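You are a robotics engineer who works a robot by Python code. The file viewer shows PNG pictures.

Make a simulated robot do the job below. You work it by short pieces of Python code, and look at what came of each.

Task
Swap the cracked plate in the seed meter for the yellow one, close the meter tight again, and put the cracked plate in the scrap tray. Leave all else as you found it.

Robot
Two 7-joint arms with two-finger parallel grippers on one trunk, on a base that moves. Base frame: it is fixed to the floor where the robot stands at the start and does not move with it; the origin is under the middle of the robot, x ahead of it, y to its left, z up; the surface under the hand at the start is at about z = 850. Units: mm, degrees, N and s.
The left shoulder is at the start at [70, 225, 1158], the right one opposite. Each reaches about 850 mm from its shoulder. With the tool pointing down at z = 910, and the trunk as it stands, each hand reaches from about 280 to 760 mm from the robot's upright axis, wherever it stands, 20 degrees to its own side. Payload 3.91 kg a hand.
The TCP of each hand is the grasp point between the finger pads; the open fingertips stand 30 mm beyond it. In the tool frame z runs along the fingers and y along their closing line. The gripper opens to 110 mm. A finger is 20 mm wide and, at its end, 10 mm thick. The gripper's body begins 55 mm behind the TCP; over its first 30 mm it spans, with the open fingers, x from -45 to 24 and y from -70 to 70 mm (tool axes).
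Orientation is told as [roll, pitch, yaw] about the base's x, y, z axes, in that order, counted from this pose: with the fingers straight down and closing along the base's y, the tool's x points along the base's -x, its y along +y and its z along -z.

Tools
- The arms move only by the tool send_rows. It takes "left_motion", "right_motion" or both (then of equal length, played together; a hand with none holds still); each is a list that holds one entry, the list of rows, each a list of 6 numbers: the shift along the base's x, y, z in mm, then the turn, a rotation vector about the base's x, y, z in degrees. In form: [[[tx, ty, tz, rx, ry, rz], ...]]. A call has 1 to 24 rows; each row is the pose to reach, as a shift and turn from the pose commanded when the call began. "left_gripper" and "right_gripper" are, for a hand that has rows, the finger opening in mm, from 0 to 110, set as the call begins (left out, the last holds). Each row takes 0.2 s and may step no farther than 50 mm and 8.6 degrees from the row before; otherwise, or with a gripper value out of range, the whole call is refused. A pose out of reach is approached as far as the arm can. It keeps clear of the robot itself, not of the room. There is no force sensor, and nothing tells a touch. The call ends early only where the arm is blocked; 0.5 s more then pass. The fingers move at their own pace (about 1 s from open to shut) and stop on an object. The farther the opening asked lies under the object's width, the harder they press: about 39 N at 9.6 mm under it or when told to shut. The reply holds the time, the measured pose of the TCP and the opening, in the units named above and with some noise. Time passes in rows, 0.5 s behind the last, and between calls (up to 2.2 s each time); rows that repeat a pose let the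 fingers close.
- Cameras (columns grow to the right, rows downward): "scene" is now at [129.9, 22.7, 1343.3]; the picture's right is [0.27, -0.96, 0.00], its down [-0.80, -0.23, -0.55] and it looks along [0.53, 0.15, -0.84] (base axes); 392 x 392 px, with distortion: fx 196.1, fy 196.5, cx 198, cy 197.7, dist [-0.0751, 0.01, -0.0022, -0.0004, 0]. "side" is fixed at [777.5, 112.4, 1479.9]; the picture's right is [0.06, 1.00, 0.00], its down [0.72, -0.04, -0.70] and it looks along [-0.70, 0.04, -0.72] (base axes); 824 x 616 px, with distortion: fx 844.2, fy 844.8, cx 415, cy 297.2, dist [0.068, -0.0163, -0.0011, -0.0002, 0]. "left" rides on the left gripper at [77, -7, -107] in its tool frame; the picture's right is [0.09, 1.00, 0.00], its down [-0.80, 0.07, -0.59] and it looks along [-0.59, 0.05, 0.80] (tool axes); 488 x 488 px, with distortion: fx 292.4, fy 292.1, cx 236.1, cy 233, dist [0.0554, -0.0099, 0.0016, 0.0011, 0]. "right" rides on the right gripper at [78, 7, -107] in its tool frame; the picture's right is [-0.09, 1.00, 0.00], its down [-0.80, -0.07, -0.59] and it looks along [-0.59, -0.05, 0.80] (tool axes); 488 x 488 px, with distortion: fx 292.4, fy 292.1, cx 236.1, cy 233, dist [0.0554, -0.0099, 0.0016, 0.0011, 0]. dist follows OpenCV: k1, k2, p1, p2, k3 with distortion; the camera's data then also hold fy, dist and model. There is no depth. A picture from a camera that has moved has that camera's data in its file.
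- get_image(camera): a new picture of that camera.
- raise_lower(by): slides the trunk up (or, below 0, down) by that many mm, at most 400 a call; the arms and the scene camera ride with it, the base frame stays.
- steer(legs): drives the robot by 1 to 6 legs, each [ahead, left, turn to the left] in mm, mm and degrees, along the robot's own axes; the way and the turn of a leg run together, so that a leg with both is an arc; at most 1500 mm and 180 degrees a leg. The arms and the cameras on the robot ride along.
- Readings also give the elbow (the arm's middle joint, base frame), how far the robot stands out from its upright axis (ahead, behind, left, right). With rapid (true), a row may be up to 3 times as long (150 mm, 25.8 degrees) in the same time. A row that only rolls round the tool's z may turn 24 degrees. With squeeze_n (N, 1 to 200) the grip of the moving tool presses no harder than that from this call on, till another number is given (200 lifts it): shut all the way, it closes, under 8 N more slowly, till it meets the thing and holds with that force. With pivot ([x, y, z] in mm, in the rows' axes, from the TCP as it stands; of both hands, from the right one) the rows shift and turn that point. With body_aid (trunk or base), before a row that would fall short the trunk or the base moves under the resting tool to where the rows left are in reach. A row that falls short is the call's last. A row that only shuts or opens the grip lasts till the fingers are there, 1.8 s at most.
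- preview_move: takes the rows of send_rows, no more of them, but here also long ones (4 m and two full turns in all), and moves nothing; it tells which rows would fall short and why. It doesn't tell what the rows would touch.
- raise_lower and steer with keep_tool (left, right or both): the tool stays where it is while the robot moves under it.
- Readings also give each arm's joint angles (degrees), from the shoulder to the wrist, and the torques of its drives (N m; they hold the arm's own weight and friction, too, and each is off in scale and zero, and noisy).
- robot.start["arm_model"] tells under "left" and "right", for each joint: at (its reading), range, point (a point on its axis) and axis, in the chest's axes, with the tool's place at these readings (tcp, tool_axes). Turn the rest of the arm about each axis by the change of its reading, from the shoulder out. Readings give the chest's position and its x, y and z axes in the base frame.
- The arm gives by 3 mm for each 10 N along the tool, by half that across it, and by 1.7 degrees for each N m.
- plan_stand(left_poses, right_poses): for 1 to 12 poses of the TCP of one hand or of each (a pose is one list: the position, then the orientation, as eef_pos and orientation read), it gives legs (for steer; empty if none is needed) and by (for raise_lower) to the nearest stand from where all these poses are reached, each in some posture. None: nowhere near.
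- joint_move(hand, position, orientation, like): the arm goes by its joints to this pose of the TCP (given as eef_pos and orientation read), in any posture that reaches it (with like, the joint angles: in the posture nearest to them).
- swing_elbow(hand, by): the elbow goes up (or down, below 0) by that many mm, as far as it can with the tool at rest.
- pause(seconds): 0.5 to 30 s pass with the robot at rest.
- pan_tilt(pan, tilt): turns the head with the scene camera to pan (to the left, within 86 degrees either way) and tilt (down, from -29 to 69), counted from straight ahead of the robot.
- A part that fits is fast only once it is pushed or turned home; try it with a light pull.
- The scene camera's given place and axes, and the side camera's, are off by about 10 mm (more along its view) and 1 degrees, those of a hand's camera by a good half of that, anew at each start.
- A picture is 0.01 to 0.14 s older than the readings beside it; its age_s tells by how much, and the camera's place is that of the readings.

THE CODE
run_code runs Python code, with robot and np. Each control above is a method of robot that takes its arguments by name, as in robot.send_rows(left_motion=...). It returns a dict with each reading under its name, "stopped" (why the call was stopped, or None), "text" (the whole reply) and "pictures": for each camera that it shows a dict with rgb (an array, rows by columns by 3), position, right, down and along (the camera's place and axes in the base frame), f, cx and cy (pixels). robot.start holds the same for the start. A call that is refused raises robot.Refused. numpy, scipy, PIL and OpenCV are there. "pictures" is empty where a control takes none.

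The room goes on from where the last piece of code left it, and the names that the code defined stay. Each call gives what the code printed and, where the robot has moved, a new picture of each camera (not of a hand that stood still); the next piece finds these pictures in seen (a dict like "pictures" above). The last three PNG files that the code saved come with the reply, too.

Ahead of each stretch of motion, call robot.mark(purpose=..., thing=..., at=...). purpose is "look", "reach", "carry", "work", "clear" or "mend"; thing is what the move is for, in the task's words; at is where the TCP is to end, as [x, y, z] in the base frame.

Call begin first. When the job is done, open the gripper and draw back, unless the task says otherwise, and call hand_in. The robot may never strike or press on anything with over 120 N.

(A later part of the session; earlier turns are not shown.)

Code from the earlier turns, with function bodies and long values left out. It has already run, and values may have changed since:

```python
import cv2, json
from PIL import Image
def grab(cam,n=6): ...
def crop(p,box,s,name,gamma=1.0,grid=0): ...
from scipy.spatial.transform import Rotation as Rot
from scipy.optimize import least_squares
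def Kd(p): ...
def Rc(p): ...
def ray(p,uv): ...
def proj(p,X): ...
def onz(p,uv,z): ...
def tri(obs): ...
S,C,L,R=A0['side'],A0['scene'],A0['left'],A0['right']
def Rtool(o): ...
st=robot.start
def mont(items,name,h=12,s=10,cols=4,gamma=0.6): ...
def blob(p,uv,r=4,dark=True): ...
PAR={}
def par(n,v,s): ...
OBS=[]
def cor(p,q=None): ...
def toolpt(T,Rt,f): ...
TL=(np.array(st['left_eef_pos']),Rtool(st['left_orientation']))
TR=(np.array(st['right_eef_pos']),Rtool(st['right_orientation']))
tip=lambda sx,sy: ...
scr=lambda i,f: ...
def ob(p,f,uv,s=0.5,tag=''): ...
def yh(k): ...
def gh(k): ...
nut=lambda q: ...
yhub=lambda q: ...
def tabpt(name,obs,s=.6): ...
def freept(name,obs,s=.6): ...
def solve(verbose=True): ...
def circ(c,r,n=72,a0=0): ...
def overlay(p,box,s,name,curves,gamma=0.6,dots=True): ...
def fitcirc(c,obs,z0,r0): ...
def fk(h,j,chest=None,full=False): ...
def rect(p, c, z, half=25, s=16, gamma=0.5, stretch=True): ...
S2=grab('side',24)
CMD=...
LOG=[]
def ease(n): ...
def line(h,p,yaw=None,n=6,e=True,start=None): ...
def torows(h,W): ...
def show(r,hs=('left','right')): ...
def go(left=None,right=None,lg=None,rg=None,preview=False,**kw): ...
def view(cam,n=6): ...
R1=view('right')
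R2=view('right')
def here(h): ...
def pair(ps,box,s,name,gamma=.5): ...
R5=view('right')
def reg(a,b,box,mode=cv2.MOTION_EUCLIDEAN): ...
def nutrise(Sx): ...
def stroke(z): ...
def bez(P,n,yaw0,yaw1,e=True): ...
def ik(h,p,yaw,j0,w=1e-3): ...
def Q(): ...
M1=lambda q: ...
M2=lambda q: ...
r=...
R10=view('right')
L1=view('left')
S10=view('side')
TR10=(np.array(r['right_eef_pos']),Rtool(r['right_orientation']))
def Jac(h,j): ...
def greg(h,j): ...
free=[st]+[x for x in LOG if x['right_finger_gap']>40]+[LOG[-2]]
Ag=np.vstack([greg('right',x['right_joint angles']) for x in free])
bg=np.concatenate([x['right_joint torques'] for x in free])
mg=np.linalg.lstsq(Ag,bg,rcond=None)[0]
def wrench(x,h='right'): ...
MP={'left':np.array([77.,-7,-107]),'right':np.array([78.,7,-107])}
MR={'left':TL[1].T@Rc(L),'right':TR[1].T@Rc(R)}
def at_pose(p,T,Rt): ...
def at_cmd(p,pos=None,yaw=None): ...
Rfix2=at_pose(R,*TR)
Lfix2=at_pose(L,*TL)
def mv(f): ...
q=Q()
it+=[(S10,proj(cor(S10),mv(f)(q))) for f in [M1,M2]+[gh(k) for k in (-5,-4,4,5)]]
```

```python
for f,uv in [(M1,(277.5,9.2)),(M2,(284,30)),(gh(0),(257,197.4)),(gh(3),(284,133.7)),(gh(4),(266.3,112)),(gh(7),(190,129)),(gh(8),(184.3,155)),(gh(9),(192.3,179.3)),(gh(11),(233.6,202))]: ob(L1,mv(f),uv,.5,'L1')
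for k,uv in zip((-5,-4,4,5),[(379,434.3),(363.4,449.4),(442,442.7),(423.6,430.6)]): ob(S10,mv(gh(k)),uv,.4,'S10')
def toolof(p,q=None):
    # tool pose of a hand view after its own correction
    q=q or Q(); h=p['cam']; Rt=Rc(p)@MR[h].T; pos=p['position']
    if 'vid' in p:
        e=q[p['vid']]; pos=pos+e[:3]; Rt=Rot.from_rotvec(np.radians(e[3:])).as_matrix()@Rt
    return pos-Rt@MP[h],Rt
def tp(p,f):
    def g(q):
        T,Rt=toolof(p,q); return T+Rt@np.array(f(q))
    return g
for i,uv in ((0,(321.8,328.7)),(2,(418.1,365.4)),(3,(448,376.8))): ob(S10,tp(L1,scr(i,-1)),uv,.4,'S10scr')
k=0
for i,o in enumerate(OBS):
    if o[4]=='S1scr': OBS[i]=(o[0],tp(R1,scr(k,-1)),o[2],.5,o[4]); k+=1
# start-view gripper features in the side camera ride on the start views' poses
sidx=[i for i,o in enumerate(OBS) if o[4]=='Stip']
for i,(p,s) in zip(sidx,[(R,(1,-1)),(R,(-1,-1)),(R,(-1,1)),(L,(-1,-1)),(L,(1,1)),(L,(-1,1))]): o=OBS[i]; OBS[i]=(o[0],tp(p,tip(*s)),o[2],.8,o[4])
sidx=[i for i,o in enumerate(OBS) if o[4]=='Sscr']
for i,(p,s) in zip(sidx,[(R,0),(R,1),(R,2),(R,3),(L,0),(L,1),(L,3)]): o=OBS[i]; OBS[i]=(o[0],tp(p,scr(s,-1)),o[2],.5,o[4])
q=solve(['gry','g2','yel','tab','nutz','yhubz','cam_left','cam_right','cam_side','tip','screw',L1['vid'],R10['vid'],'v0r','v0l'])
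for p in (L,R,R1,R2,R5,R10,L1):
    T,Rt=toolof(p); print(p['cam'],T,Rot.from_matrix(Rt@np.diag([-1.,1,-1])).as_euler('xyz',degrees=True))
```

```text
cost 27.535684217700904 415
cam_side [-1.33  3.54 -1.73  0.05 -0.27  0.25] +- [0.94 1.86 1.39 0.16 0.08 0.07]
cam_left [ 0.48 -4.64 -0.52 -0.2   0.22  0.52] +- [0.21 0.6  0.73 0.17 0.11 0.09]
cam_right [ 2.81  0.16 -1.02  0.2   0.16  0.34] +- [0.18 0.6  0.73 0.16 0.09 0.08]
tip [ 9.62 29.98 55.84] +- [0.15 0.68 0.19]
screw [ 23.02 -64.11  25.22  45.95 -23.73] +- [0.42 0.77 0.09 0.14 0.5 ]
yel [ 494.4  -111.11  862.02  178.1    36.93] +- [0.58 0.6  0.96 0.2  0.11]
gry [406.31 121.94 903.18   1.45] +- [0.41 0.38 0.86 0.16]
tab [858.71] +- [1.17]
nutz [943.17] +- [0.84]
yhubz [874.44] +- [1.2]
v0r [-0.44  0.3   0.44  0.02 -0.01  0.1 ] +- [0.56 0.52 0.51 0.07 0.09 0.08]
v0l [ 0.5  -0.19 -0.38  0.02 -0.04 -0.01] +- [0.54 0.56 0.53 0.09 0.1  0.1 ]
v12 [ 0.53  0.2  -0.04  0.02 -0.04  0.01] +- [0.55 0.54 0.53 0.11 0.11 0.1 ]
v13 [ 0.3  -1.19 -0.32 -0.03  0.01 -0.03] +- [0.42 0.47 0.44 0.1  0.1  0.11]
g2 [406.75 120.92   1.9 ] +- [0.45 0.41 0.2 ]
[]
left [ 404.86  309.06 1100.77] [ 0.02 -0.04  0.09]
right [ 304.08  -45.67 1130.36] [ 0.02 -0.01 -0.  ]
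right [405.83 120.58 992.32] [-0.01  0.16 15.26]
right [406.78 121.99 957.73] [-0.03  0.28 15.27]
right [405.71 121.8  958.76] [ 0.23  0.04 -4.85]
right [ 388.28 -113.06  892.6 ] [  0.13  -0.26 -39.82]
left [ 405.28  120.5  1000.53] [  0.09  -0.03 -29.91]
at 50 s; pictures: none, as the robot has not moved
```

```python
NUTCMD=CMD['right']['p']+[0,0,3.3]
robot.mark(purpose='reach',thing='red cover of the seed meter (left); yellow plate (right, after letting go of the nut)',at=[406.8,120.9,945])
WR=[np.r_[NUTCMD,-40]]*3+line('right',NUTCMD+[0,0,24],-40,2,e=False,start=(NUTCMD,-40))
WR+=bez([WR[-1][:3],WR[-1][:3]+[10,0,22],[495.6,-109.3,945],[495.6,-109.3,922]],6,-40,-30)
WL=line('left',[407.9,122.2,975],-30,3,e=False)+line('left',[407.9,122.2,945],-30,5,start=(np.array([407.9,122.2,975]),-30))
go(left=WL,right=WR,preview=True)
r=go(left=WL,right=WR,rg=46)
```

```text
every row is in reach
t 53.6 stopped None
  left pos [406.0, 120.5, 944.8] ori [0.0, 0.1, -29.9] gap 109.9 | cmd [407.9 122.2 945. ] -30.0
    j [-55.8, 146.6, 61.7, 120.0, -68.9, 20.2, 143.3] tq [13.2, 0.22, 7.57, -2.93, -0.08, 0.05, 0.08]
  right pos [494.3, -108.9, 924.4] ori [0.2, 0.2, -30.0] gap 45.5 | cmd [ 495.6 -109.3  922. ] -30.0
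    j [125.7, 19.4, -132.5, 100.4, -55.3, 27.8, -163.0] tq [15.71, -0.1, 6.21, -6.13, -0.11, 0.03, 0.01]
at 54 s; pictures: scene, right, left, side
```

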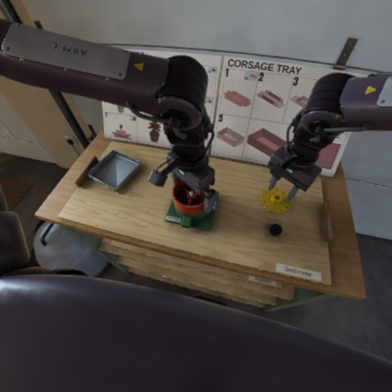

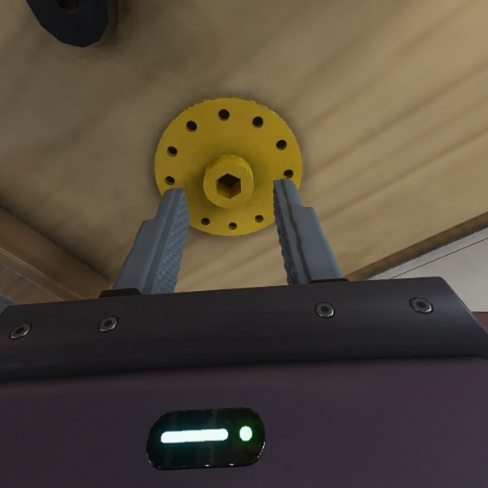

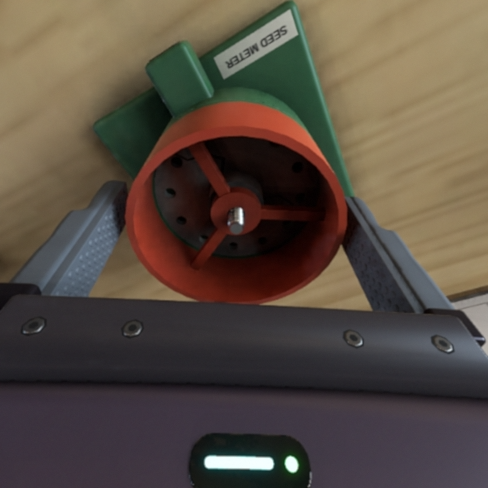

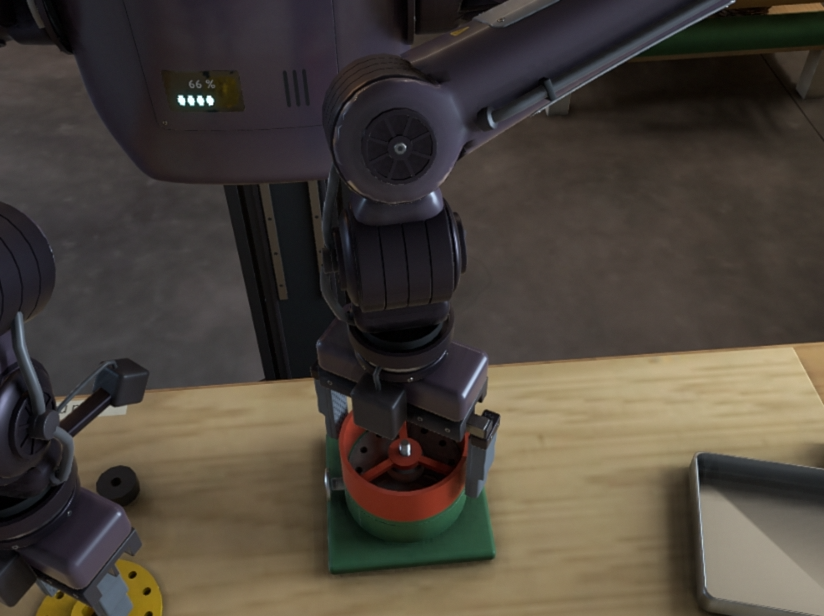

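```python
R11=view('right'); L2=view('left'); S11=view('side')
q=Q()
def fitellipse_hole(p,uv,r=7):
    # centre of a hole's mouth: threshold against the surrounding face
    a=p['rgb'].astype(np.float32); u0,v0=int(round(uv[0])),int(round(uv[1]))
    t=a[v0-r:v0+r+1,u0-r:u0+r+1].sum(2); s=8
    t=cv2.resize(t,None,fx=s,fy=s,interpolation=cv2.INTER_CUBIC)
    bg=np.median(np.r_[t[0],t[-1],t[:,0],t[:,-1]]); th=bg-0.3*(bg-t.min())
    n,lab,stt,cen=cv2.connectedComponentsWithStats((t<th).astype(np.uint8))
    i=1+np.argmin(np.hypot(*(cen[1:]-(r+.5)*s).T))
    return (cen[i]+.5)/s-.5+[u0-r,v0-r]
ks=[0,1,2,3,6,7,8,10,11]
ks=[k for k in range(12)]
pr_=[proj(cor(R11),yh(k)(q)) for k in ks]
det=[fitellipse_hole(R11,u,8) for u in pr_]
mont([(R11,d,u) for d,u in zip(det,pr_)],'a.png',h=10,s=11)
Image.fromarray(np.hstack([rect(R11,q['yel'][:2],874.4,18,16,.8),rect(L2,q['g2'][:2],923,18,16,.5)])).save('b.png')
pair([S11],(80,450,160,520),10,'c.png',.5)
print(np.round(det,1))
```

```text
[[191.1 125.8]
 [223.5 114.4]
 [257.4 121.7]
 [281.  144.4]
 [288.  173.4]
 [276.2 201.9]
 [258.7 218.2]
 [232.1 225.5]
 [204.9 220.8]
 [189.1 205. ]
 [169.5 180.2]
 [171.7 150.9]]
at 54 s; pictures: a.png, b.png, c.png
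```

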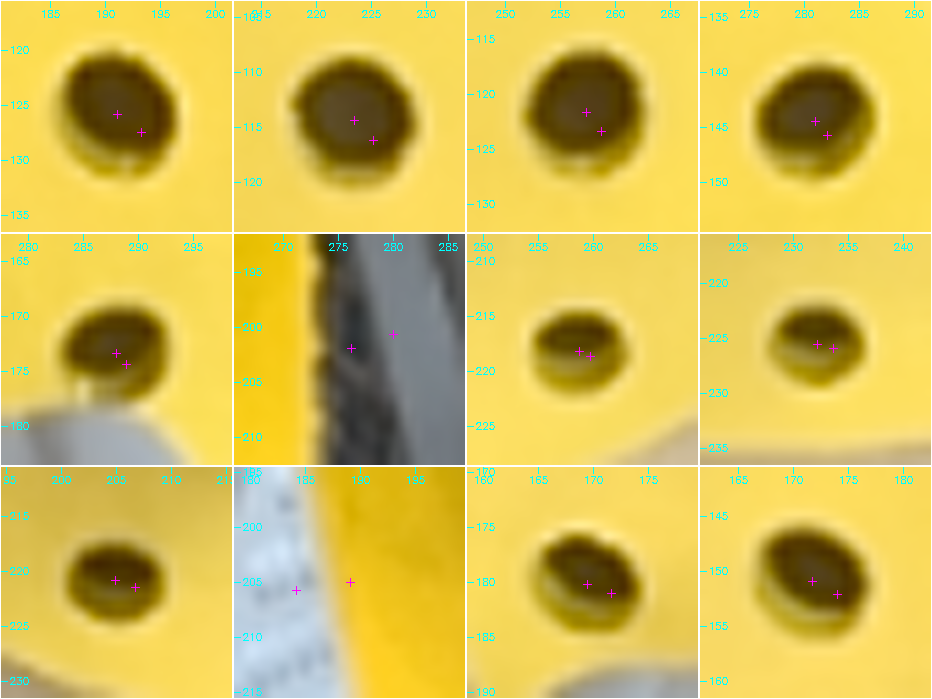

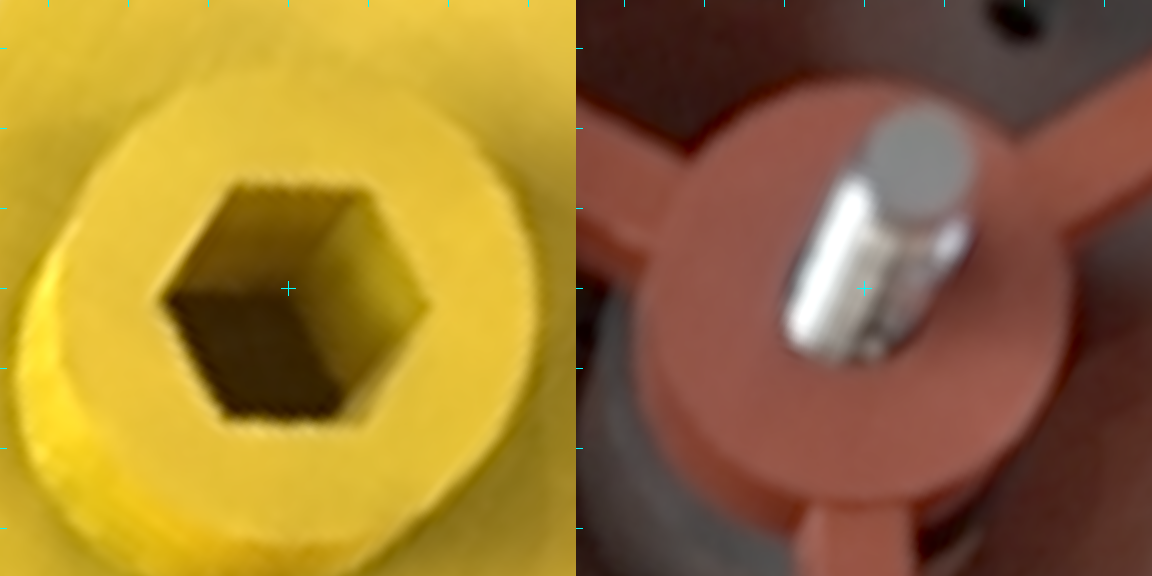

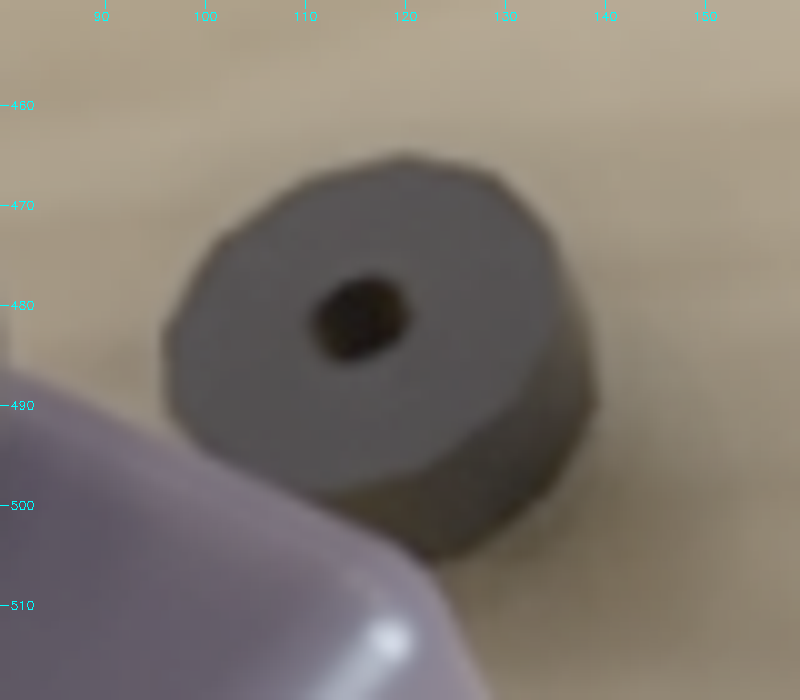

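```python
for k in (0,1,2,3,6,7,8,10,11): ob(R11,yh(k),det[k],.3,'R11')
PAR[R11['vid']][2]=np.array([.7]*3+[.12]*3)
hc=np.array([q['yel'][0]-(303-288)/16,q['yel'][1]-(295.5-288)/16,874.4]); ob(R11,yhub,proj(cor(R11),hc),.4,'R11')
q=solve(['g2','yel','tab','yhubz','cam_right',R11['vid']])
T,Rt=toolof(R11); print('true tool',T,'cmd',CMD['right']['p'],'plate in tool',Rt.T@(q['yel'][:3]-T))
print('tilt',Rot.from_matrix(Rt@np.diag([-1.,1,-1])).as_euler('xyz',degrees=True))
print('nut on board',tri([(cor(S11),(115.6,481.4)),(cor(R11),blob(R11,(67,2),8))]),onz(cor(S11),(115.6,481.4),877.5))
print(reg(S2,S11,(320,530,505,580)))
```

```text
cost 30.61193803562438 447
cam_right [ 2.83  0.1  -0.89  0.18  0.15  0.36] +- [0.17 0.57 0.71 0.15 0.08 0.08]
yel [ 494.02 -111.03  862.41  178.07   36.92] +- [0.51 0.5  0.91 0.14 0.1 ]
tab [859.16] +- [1.14]
yhubz [874.91] +- [0.98]
g2 [406.58 120.82   1.87] +- [0.43 0.39 0.2 ]
v14 [ 0.95  0.06 -0.81  0.03 -0.05  0.02] +- [0.53 0.49 0.54 0.11 0.11 0.1 ]
[]
true tool [ 493.99 -109.7   922.64] cmd [ 495.6 -109.3  922. ] plate in tool [-0.88 -1.26 60.22]
tilt [  0.11   0.18 -30.04]
nut on board (array([ 390.26, -114.42,  880.41]), [array([-1.4, -0.1]), array([ 1.8, -1.9])]) [ 388.52 -114.4   877.5 ]
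[-0.34  0.35 -0.45  0.99]
at 54 s; pictures: none, as the robot has not moved
```

```python
COVERCMD=CMD['left']['p'].copy()
CSPOT=np.array([363,273,898.3])
WL=here('left')*4+line('left',COVERCMD+[0,0,20],-30,3,e=False)+line('left',COVERCMD+[0,0,44],-30,2,e=False,start=(COVERCMD+[0,0,20],-30))
WL+=bez([WL[-1][:3],WL[-1][:3]+[0,10,25],[363,273,1020],CSPOT+[0,0,16]],9,-30,-30)
WL+=line('left',CSPOT,-30,3,e=False,start=(CSPOT+[0,0,16],-30))
WR=line('right',[495.6,-110.6,893.7],-30,5)
print(np.round(np.array(WL)[:,:3]))
t=robot.preview_move(left_motion=[torows('left',WL)])['text']; print(t)
if 'every row' in t:
    robot.mark(purpose='carry',thing='red cover of the seed meter (lift off and set aside)',at=CSPOT.tolist())
    r=go(left=WL,right=WR,lg=0)
```

```text
[[ 408.  122.  945.]
 [ 408.  122.  945.]
 [ 408.  122.  945.]
 [ 408.  122.  945.]
 [ 408.  122.  952.]
 [ 408.  122.  958.]
 [ 408.  122.  965.]
 [ 408.  122.  977.]
 [ 408.  122.  989.]
 [ 406.  133.  998.]
 [ 400.  153. 1003.]
 [ 393.  178. 1004.]
 [ 384.  205. 1000.]
 [ 376.  232.  989.]
 [ 369.  254.  971.]
 [ 365.  267.  949.]
 [ 363.  272.  929.]
 [ 363.  273.  914.]
 [ 363.  273.  909.]
 [ 363.  273.  904.]
 [ 363.  273.  898.]]
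every row is in reach
t 58.2 stopped None
  left pos [362.2, 272.6, 900.0] ori [0.0, 0.1, -30.2] gap 97.9 | cmd [363.  273.  898.3] -30.0
    j [-37.9, 122.3, 30.8, 131.2, -64.8, 11.1, 122.3] tq [10.0, 5.64, 6.43, -1.84, 0.09, -0.02, 0.09]
  right pos [494.1, -111.7, 895.3] ori [0.2, 0.2, -30.0] gap 45.5 | cmd [ 495.6 -110.6  893.7] -30.0
    j [122.2, 19.0, -133.8, 99.8, -53.4, 24.7, -162.9] tq [15.04, -0.09, 5.94, -6.29, 0.02, 0.05, 0.02]
at 58 s; pictures: scene, right, left, side
```

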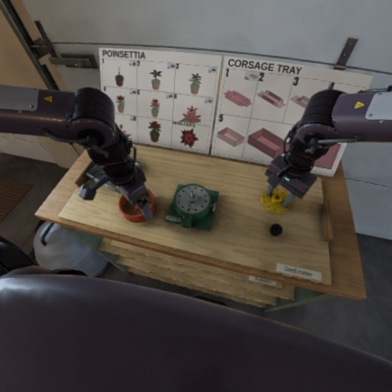

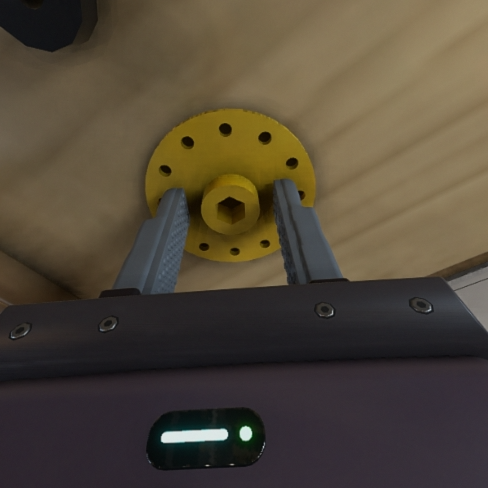

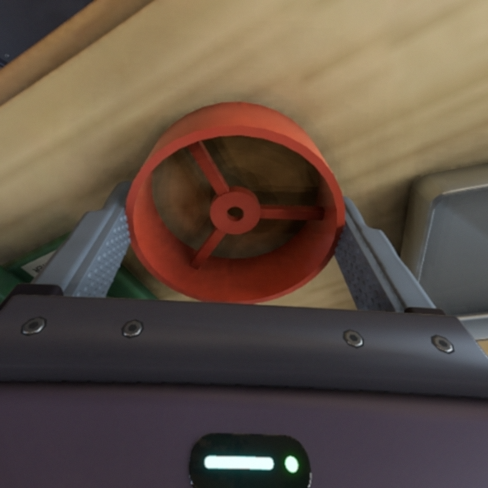

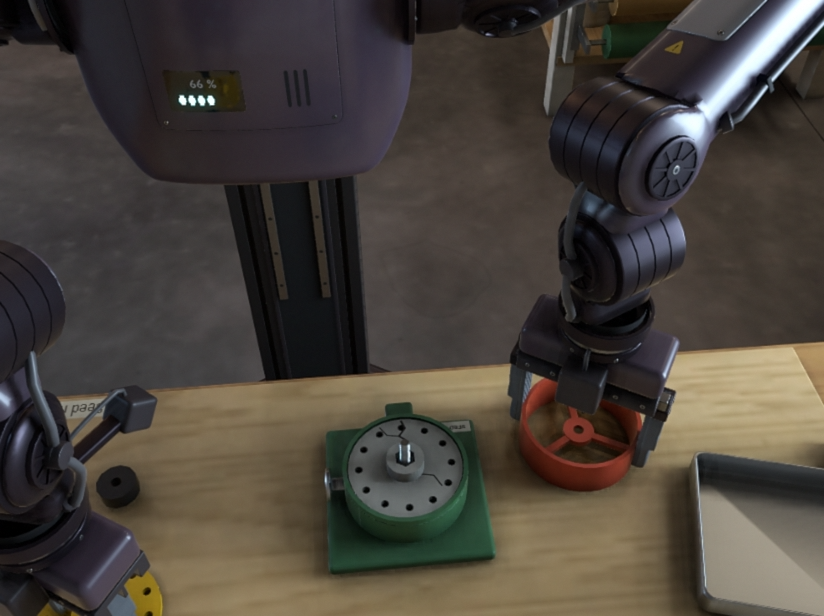

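```python
S12=view('side',16); L3=view('left'); R12=view('right')
pair([S12],(320,395,500,580),5.4,'a.png',.6)
q=Q()
Image.fromarray(np.hstack([rect(S12,q['g2'][:2],915.2,20,15,.6),rect(S12,q['g2'][:2],903.2,60,5,.6)])).save('b.png')
pair([L2,L3],(115,90,360,310),2.6,'c.png',.6)
print(reg(S2,S12,(320,530,505,580)))
```

```text
[-0.    0.18 -0.46  0.99]
at 58 s; pictures: a.png, b.png, c.png
```

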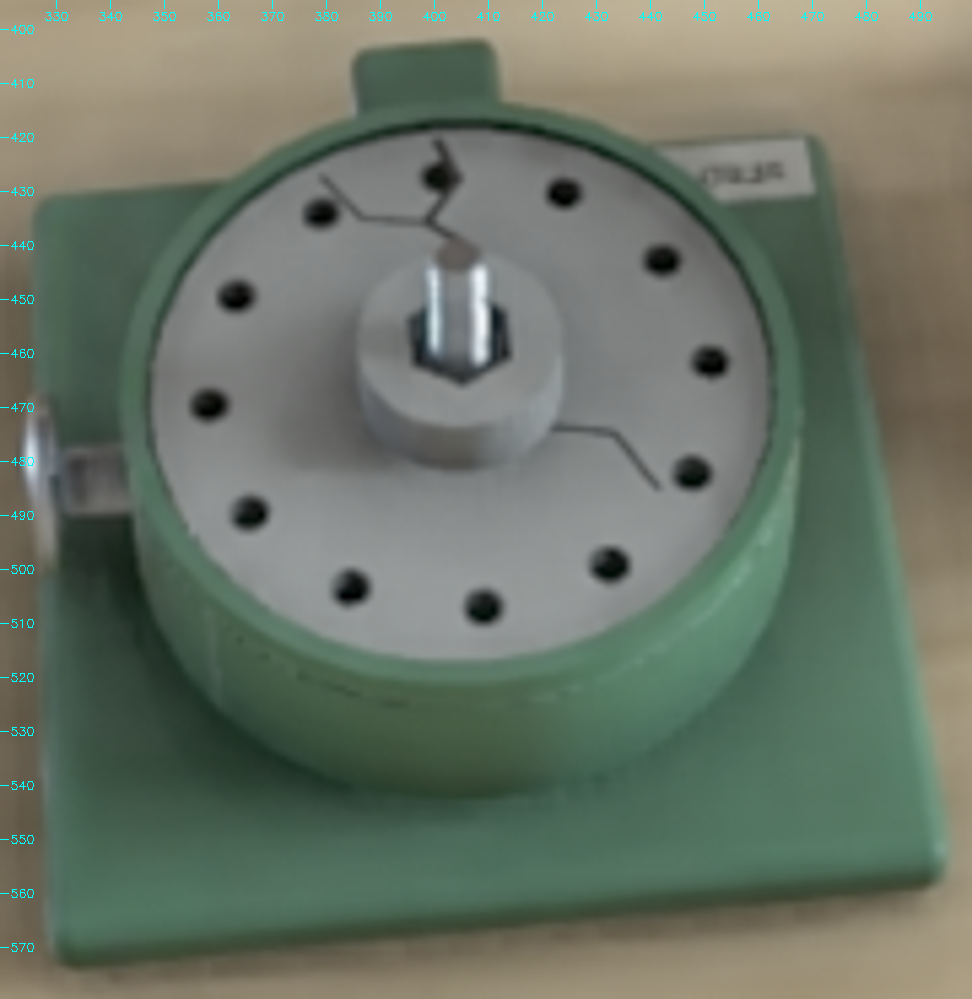

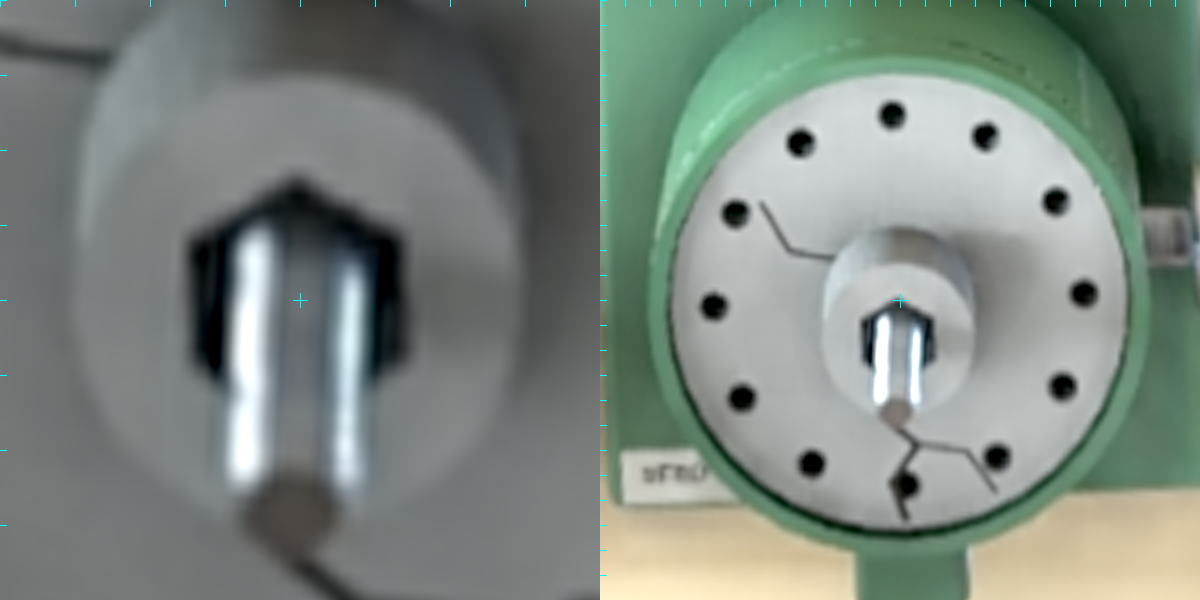

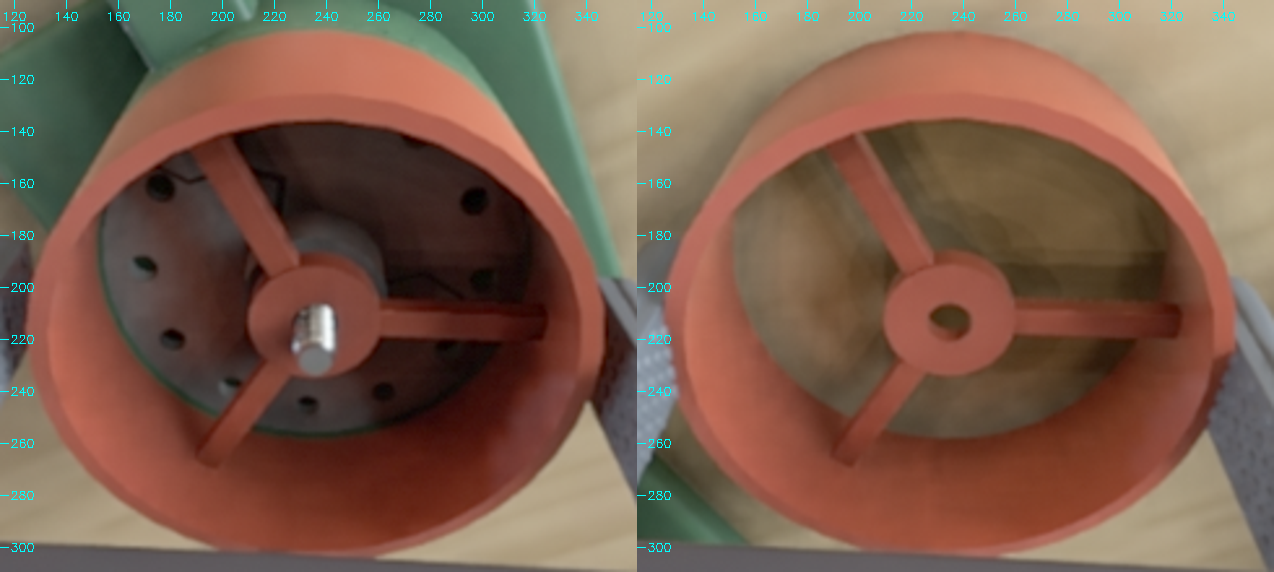

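```python
COVERSET=CMD['left']['p']+[0,0,1.0]
robot.mark(purpose='clear',thing='red cover of the seed meter (left lets go); right grips the yellow plate',at=[362,272,945])
WL=[np.r_[COVERSET,-30]]*3+line('left',COVERSET+[0,0,42],-30,3,e=False,start=(COVERSET,-30))
r=go(left=WL,right=here('right'),lg=110,rg=0)
robot.mark(purpose='reach',thing='cracked plate',at=[406.7,120.9,935])
p=CMD['left']['p'].copy()
WL=bez([p,p+[0,-15,55],[407.9,122.2,1025],[407.9,122.2,962]],9,-30,-30)
WL+=line('left',[407.9,122.2,934.7],-30,4,start=(WL[-1][:3],-30))
print(np.round(np.array(WL)[:,:3]))
t=robot.preview_move(left_motion=[torows('left',WL)])['text']; print(t)
if 'every row' in t: r=go(left=WL,lg=46)
```

```text
t 59.9 stopped None
  left pos [361.8, 271.7, 940.8] ori [0.0, 0.1, -30.2] gap 109.9 | cmd [363.  273.  941.3] -30.0
    j [-30.6, 121.5, 32.7, 132.3, -69.8, 18.0, 122.3] tq [8.65, 6.12, 6.52, -2.95, -0.14, 0.14, -0.04]
  right pos [494.1, -111.3, 895.4] ori [0.1, 0.1, -30.0] gap 25.1 | cmd [ 495.6 -110.6  893.7] -30.0
    j [122.2, 18.8, -133.8, 99.6, -53.5, 24.7, -163.0] tq [15.16, -0.42, 5.67, -6.25, 0.09, 0.0, -0.03]
[[364. 267. 954.]
 [367. 254. 968.]
 [372. 235. 981.]
 [380. 211. 991.]
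 [388. 185. 997.]
 [396. 159. 997.]
 [403. 137. 990.]
 [407. 125. 976.]
 [408. 122. 962.]
 [408. 122. 957.]
 [408. 122. 948.]
 [408. 122. 940.]
 [408. 122. 935.]]
every row is in reach
t 63.0 stopped None
  left pos [407.0, 121.9, 935.4] ori [0.0, -0.1, -30.0] gap 45.8 | cmd [407.9 122.2 934.7] -30.0
    j [-57.6, 146.5, 62.0, 119.7, -69.0, 18.5, 143.0] tq [12.76, 1.32, 7.39, -3.31, 0.08, -0.05, -0.02]
at 63 s; pictures: scene, right, left, side
```

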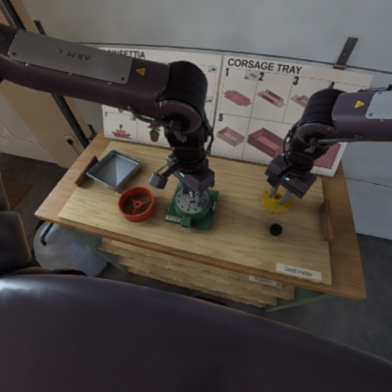

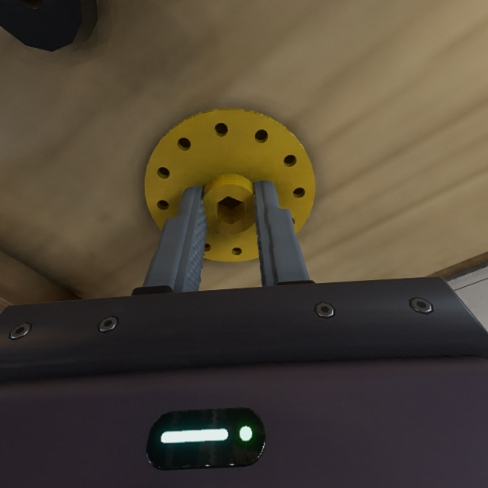

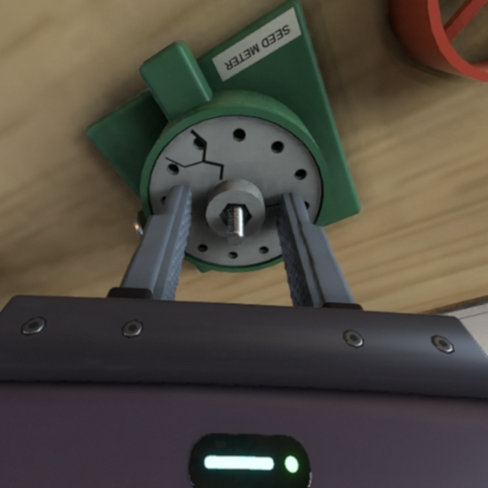

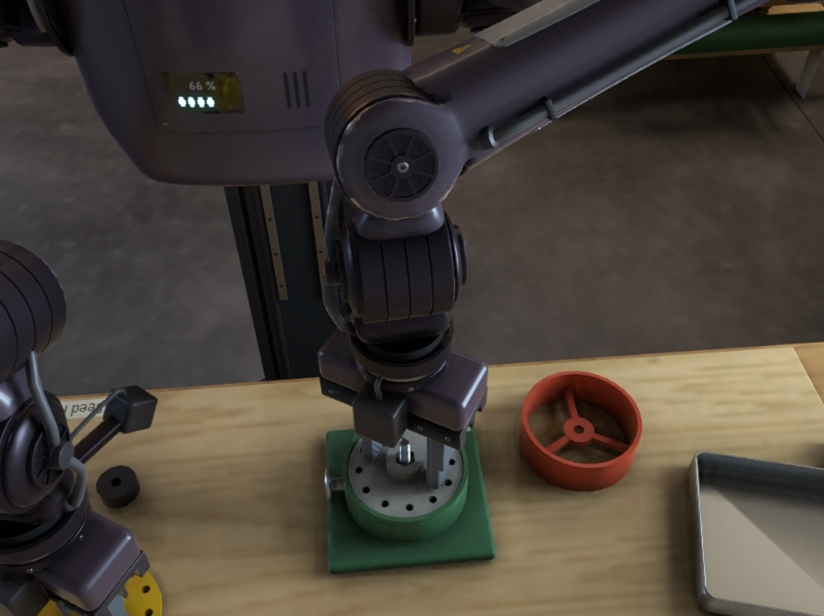

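```python
L4=view('left'); R13=view('right')
robot.mark(purpose='carry',thing='cracked plate (to the scrap tray)',at=[468,409,897])
GCMD=CMD['left']['p'].copy()
r=go(left=here('left')+line('left',GCMD+[0,0,14],-30,4,e=False),lg=0)
S13=view('side'); L5=view('left')
print(reg(S12,S13,(320,545,505,580)))
pair([S13],(320,395,500,580),5,'a.png',.6)
pair([L4,L5],(135,90,335,290),3.2,'c.png',.6)
```

```text
t 64.7 stopped None
  left pos [405.5, 120.0, 949.4] ori [-0.1, 0.0, -30.0] gap 28.8 | cmd [407.9 122.2 948.7] -30.0
    j [-55.8, 146.1, 62.9, 119.7, -70.0, 20.8, 142.8] tq [12.51, 0.76, 7.32, -3.59, -0.1, 0.12, -0.03]
[-0.38  0.11 -0.    0.99]
at 65 s; pictures: scene, left, side, a.png, c.png
```

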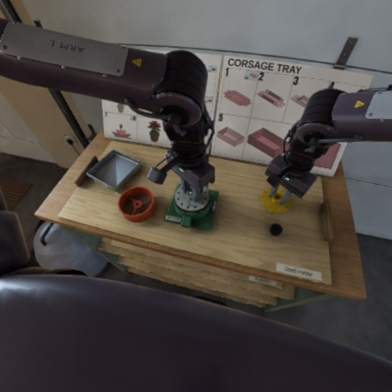

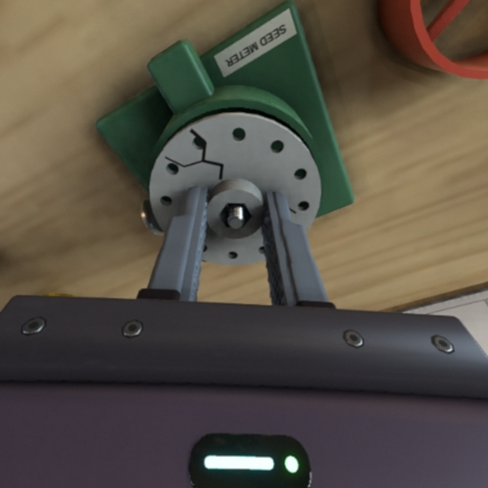

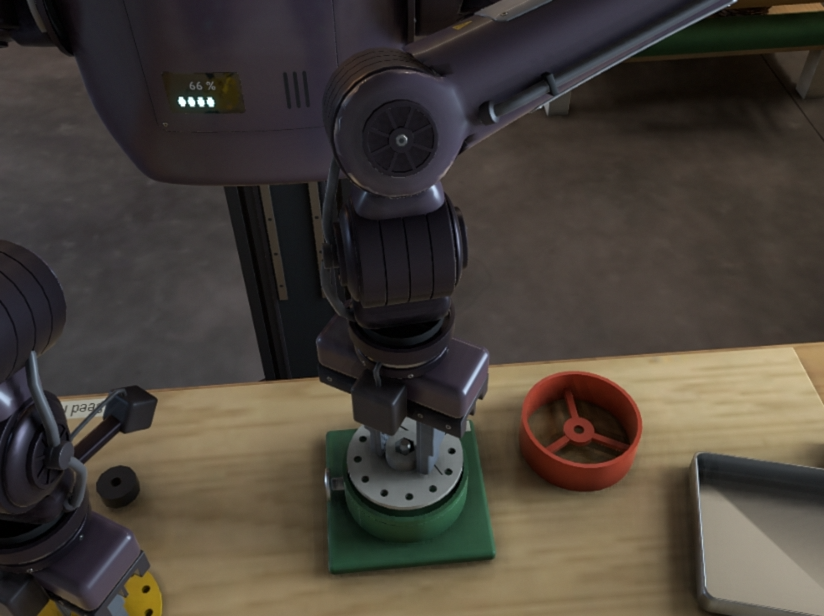

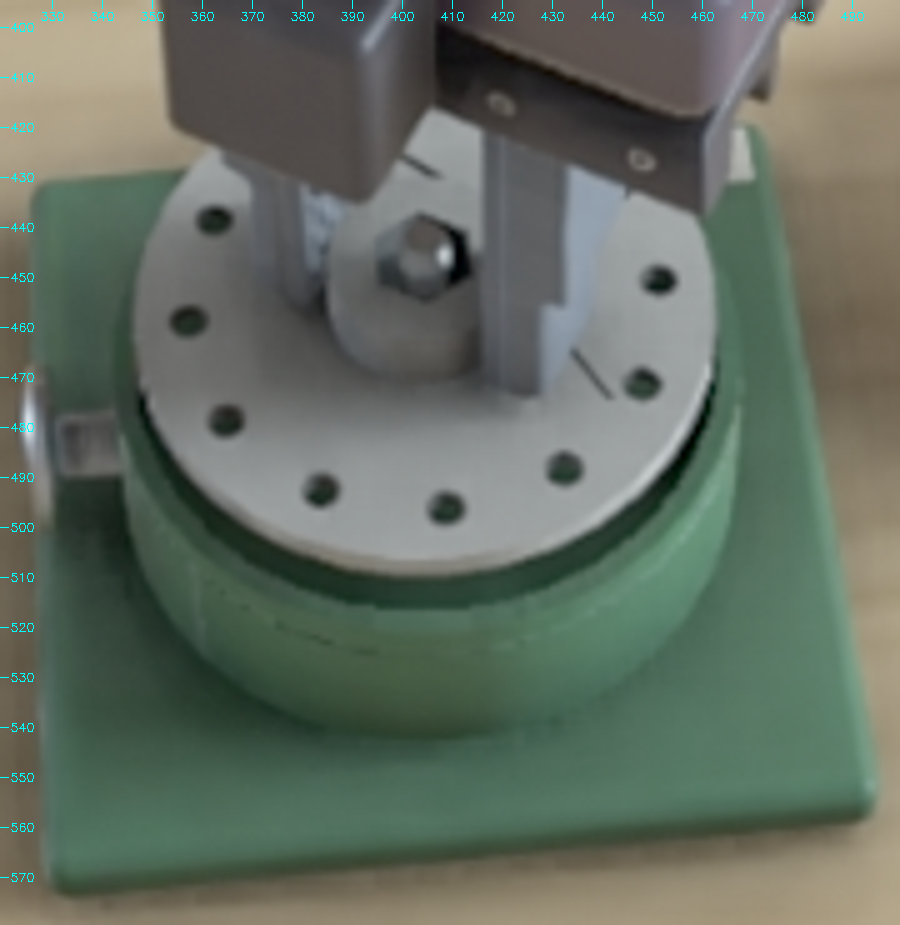

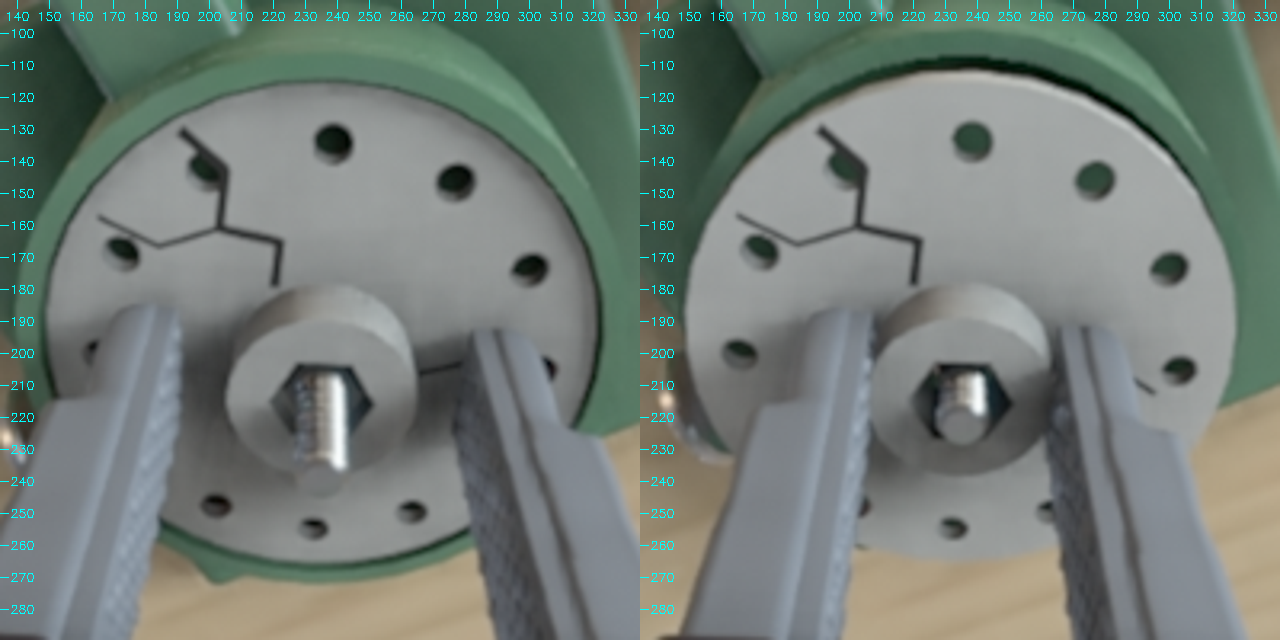

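```python
tc=onz(cor(L),[(286,103),(392,139),(248,201)],880); tc=(tc[1]+tc[2])/2; print('tray',tc)
TRAY=np.array([tc[0]+1.2,tc[1]+1.2,896.2])
p=CMD['left']['p'].copy()
WL=line('left',GCMD+[0,0,48],-30,3,e=False)
WL+=bez([WL[-1][:3],WL[-1][:3]+[0,15,25],TRAY+[0,-20,140],TRAY+[0,0,24]],11,-30,-30)
WL+=line('left',TRAY,-30,4,start=(WL[-1][:3],-30))
p=CMD['right']['p'].copy()
WR=here('right')*5+line('right',p+[0,0,20],-30,2,e=False)
WR+=bez([WR[-1][:3],WR[-1][:3]+[-5,5,70],[440,-20,990],[412,42,990]],11,-30,-5)
print(np.round(np.c_[np.array(WL)[:,:3],np.array(WR)]))
t=robot.preview_move(left_motion=[torows('left',WL)],right_motion=[torows('right',WR)])['text']; print(t)
if 'every row' in t: r=go(left=WL,right=WR)
```

```text
tray [467.49 409.91 880.  ]
[[ 408.  122.  960.  496. -111.  894.  -30.]
 [ 408.  122.  971.  496. -111.  894.  -30.]
 [ 408.  122.  983.  496. -111.  894.  -30.]
 [ 410.  138.  992.  496. -111.  894.  -30.]
 [ 415.  162.  998.  496. -111.  894.  -30.]
 [ 422.  191. 1003.  496. -111.  904.  -30.]
 [ 430.  226. 1005.  496. -111.  914.  -30.]
 [ 438.  263. 1004.  494. -109.  925.  -29.]
 [ 446.  301. 1000.  491. -104.  939.  -27.]
 [ 454.  337.  992.  485.  -94.  954.  -24.]
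 [ 461.  368.  978.  476.  -79.  967.  -22.]
 [ 466.  392.  959.  465.  -60.  977.  -19.]
 [ 468.  406.  938.  453.  -40.  983.  -16.]
 [ 469.  411.  920.  442.  -19.  987.  -13.]
 [ 469.  411.  915.  432.    0.  989.  -11.]
 [ 469.  411.  908.  424.   17.  990.   -8.]
 [ 469.  411.  901.  417.   32.  990.   -6.]
 [ 469.  411.  896.  412.   42.  990.   -5.]]
every row is in reach
t 69.5 stopped None
  left pos [466.5, 410.0, 899.1] ori [-0.1, 0.1, -30.1] gap 28.8 | cmd [468.69 411.11 896.2 ] -30.0
    j [-42.0, 124.4, 23.2, 98.5, -62.5, 21.0, 92.8] tq [10.34, 7.43, 6.52, -2.69, 0.42, 0.02, 0.05]
  right pos [410.2, 41.2, 990.6] ori [0.0, 0.1, -5.2] gap 25.1 | cmd [412.  42. 990.] -5.0
    j [133.2, 2.8, -117.4, 102.5, -55.9, 36.9, -164.4] tq [13.22, 3.68, 5.87, -7.88, -0.11, 0.11, 0.01]
at 70 s; pictures: scene, right, left, side
```

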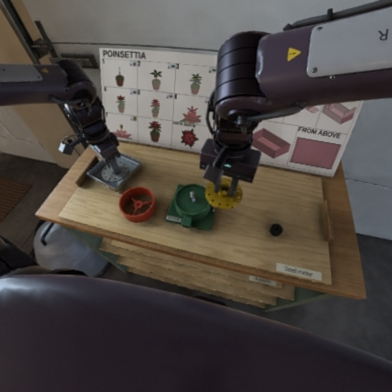

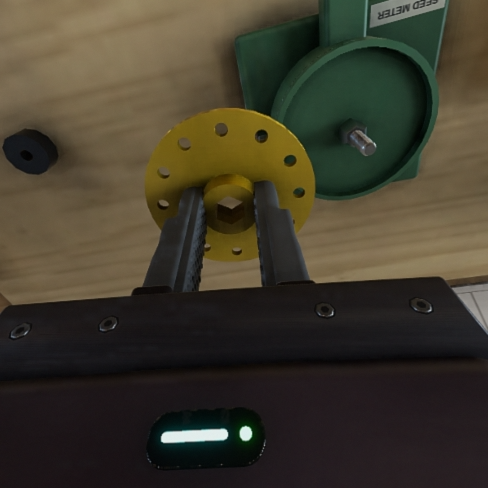

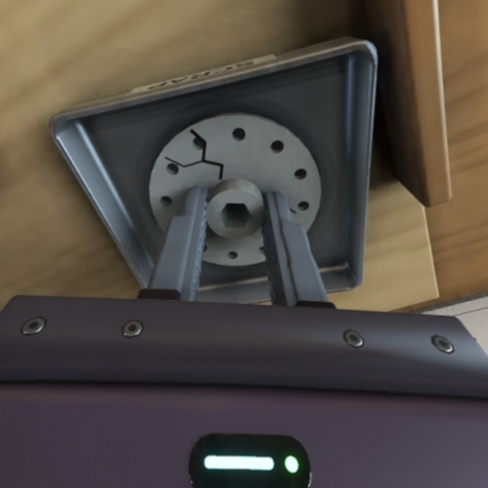

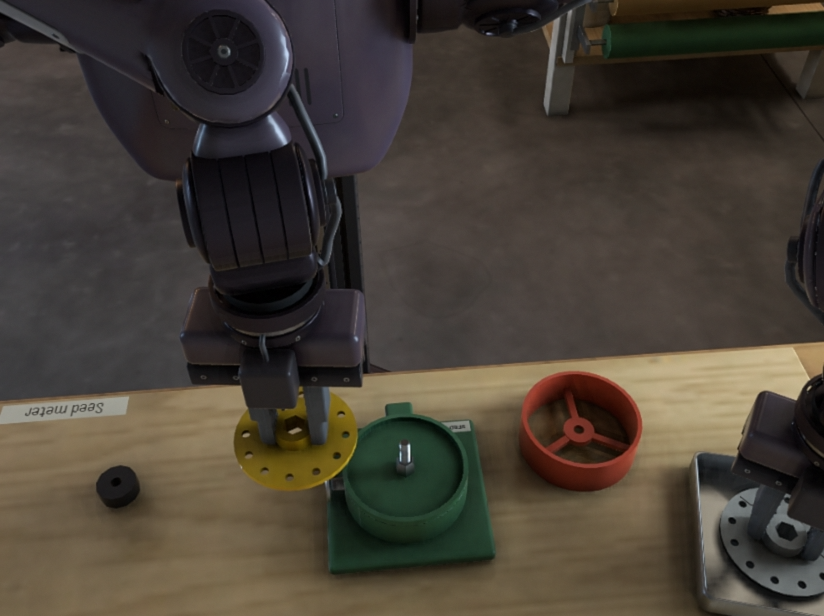

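```python
S14=view('side',16); R14=view('right',12); L6=view('left')
for p in (R14,): PAR[p['vid']][2]=np.array([.7]*3+[.12]*3)
pair([S14],(380,430,430,485),14,'a.png',.5)
pair([R14],(325,105,395,170),12,'b.png',.5)
# yellow plate in the tool frame
TV=at_pose(R14,[0,0,0],Rtool([0,0,0]))
def plate_fit(p,ks,x0,r=8,show=None,tilt=True):
    TVc=cor(at_pose(p,[0,0,0],Rtool([0,0,0])))
    def pts(x,ks):
        a=np.radians(x[3]+30*np.array(ks)); P=36.92*np.c_[np.cos(a),np.sin(a),0*a]
        if tilt: P=Rot.from_rotvec(np.radians([x[4],x[5],0])).apply(P)
        return P+x[:3]
    u0=proj(TVc,pts(x0,ks)); d=np.array([fitellipse_hole(p,u,r) for u in u0])
    s=least_squares(lambda x:np.r_[(proj(TVc,pts(x,ks))-d).ravel(),1e-3*x[4:]],x0)
    if show: mont([(p,a,b) for a,b in zip(d,proj(TVc,pts(s.x,ks)))],show,h=10,s=11)
    return s.x,np.abs(s.fun).max(),d
x0=np.array([0.5,0,-32.5,0,0,0])
print(plate_fit(R13,[0,3,4,5,6,7,8,9],x0,show='c.png')[:2])
print(plate_fit(R13,[0,3,4,5,6,7,8,9],x0,tilt=False)[:2])
```

```text
(array([ -0.19,   0.08, -30.95,   0.54,   0.  ,  -0.13]), np.float64(0.1723448786526376))
(array([ -0.21,   0.08, -30.92,   0.54,   0.  ,   0.  ]), np.float64(0.18857546256401747))
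at 70 s; pictures: a.png, b.png, c.png
```

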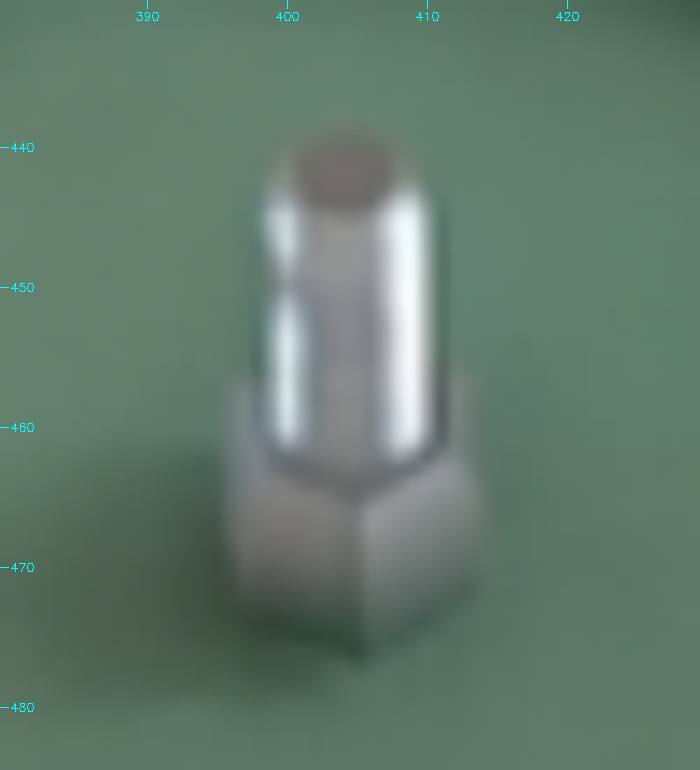

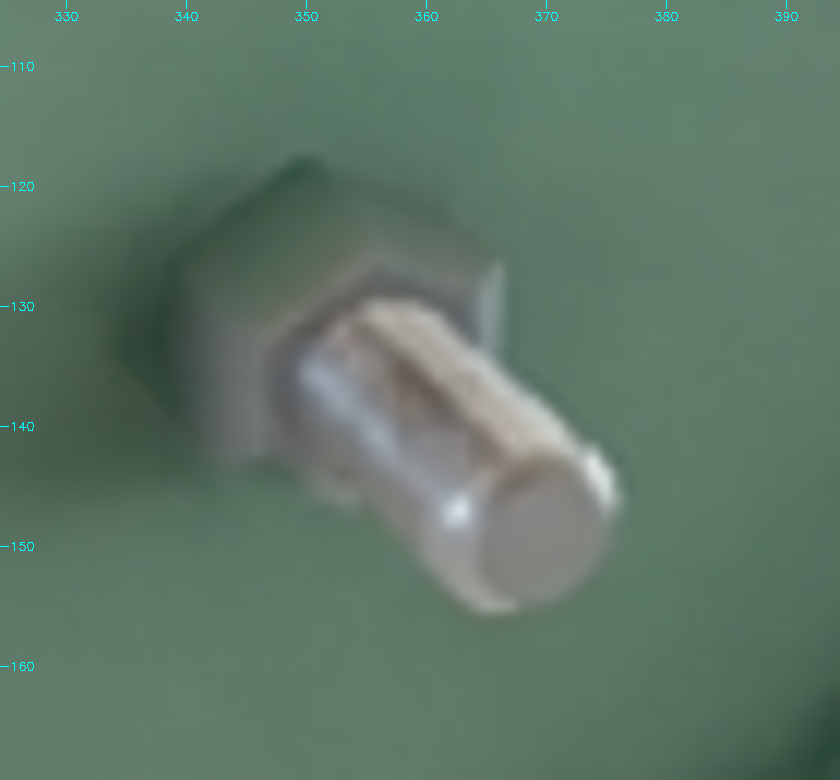

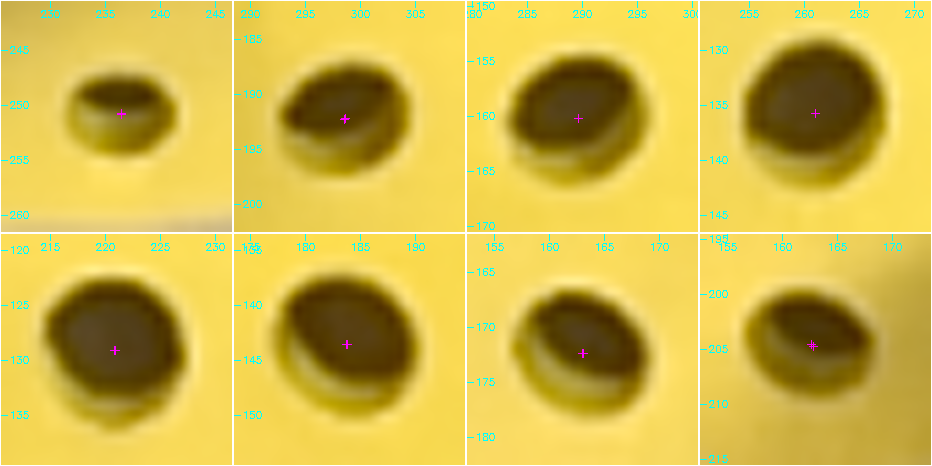

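```python
YH=plate_fit(R13,[0,3,4,5,6,7,8,9],x0,tilt=False)[0]
par('g3',q['g2'],[2,2,3]); par('stud',[937.5],5); par('yh',YH[:4],[.15,.15,.4,.15])
def mv3(f,n='g3'):
    def g(q):
        X=f(q)-np.r_[q['gry'][:2],0]
        return Rot.from_euler('z',q[n][2]-q['gry'][3],degrees=True).apply(X)+np.r_[q[n][:2],0]
    return g
def yhand(k):
    def f(q):
        a=np.radians(q['yh'][3]+30*k); X=q['yh'][:3]+36.92*np.array([np.cos(a),np.sin(a),0]); return X*[-1,1,-1]
    return f
q=Q()
it=[(S14,proj(cor(S14),tp(R14,yhand(k))(q))) for k in (0,1,2,3,9,10,11)]+[(S14,proj(cor(S14),tp(R14,scr(i,-1))(q))) for i in (0,1,2,3)]
it+=[(p,proj(cor(p),mv3(f)(q))) for p in (S14,R14) for f in (M1,M2)]+[(R14,(369.6,148.5))]
mont(it,'a.png',h=10,s=11); print([np.round(i[1],1).tolist() for i in it])
pair([R13,R14],(135,95,335,275),3.2,'c.png',.7)
```

```text
[[289.4, 477.1], [316.2, 471.4], [336.7, 455.5], [345.6, 434.4], [246.1, 433.2], [248.7, 454.4], [264.5, 470.7], [203.6, 377.2], [235.9, 377.8], [314.3, 379.4], [346.6, 380.0], [468.6, 420.3], [470.4, 430.7], [447.1, -17.9], [443.2, 7.1], [369.6, 148.5]]
at 70 s; pictures: a.png, c.png
```

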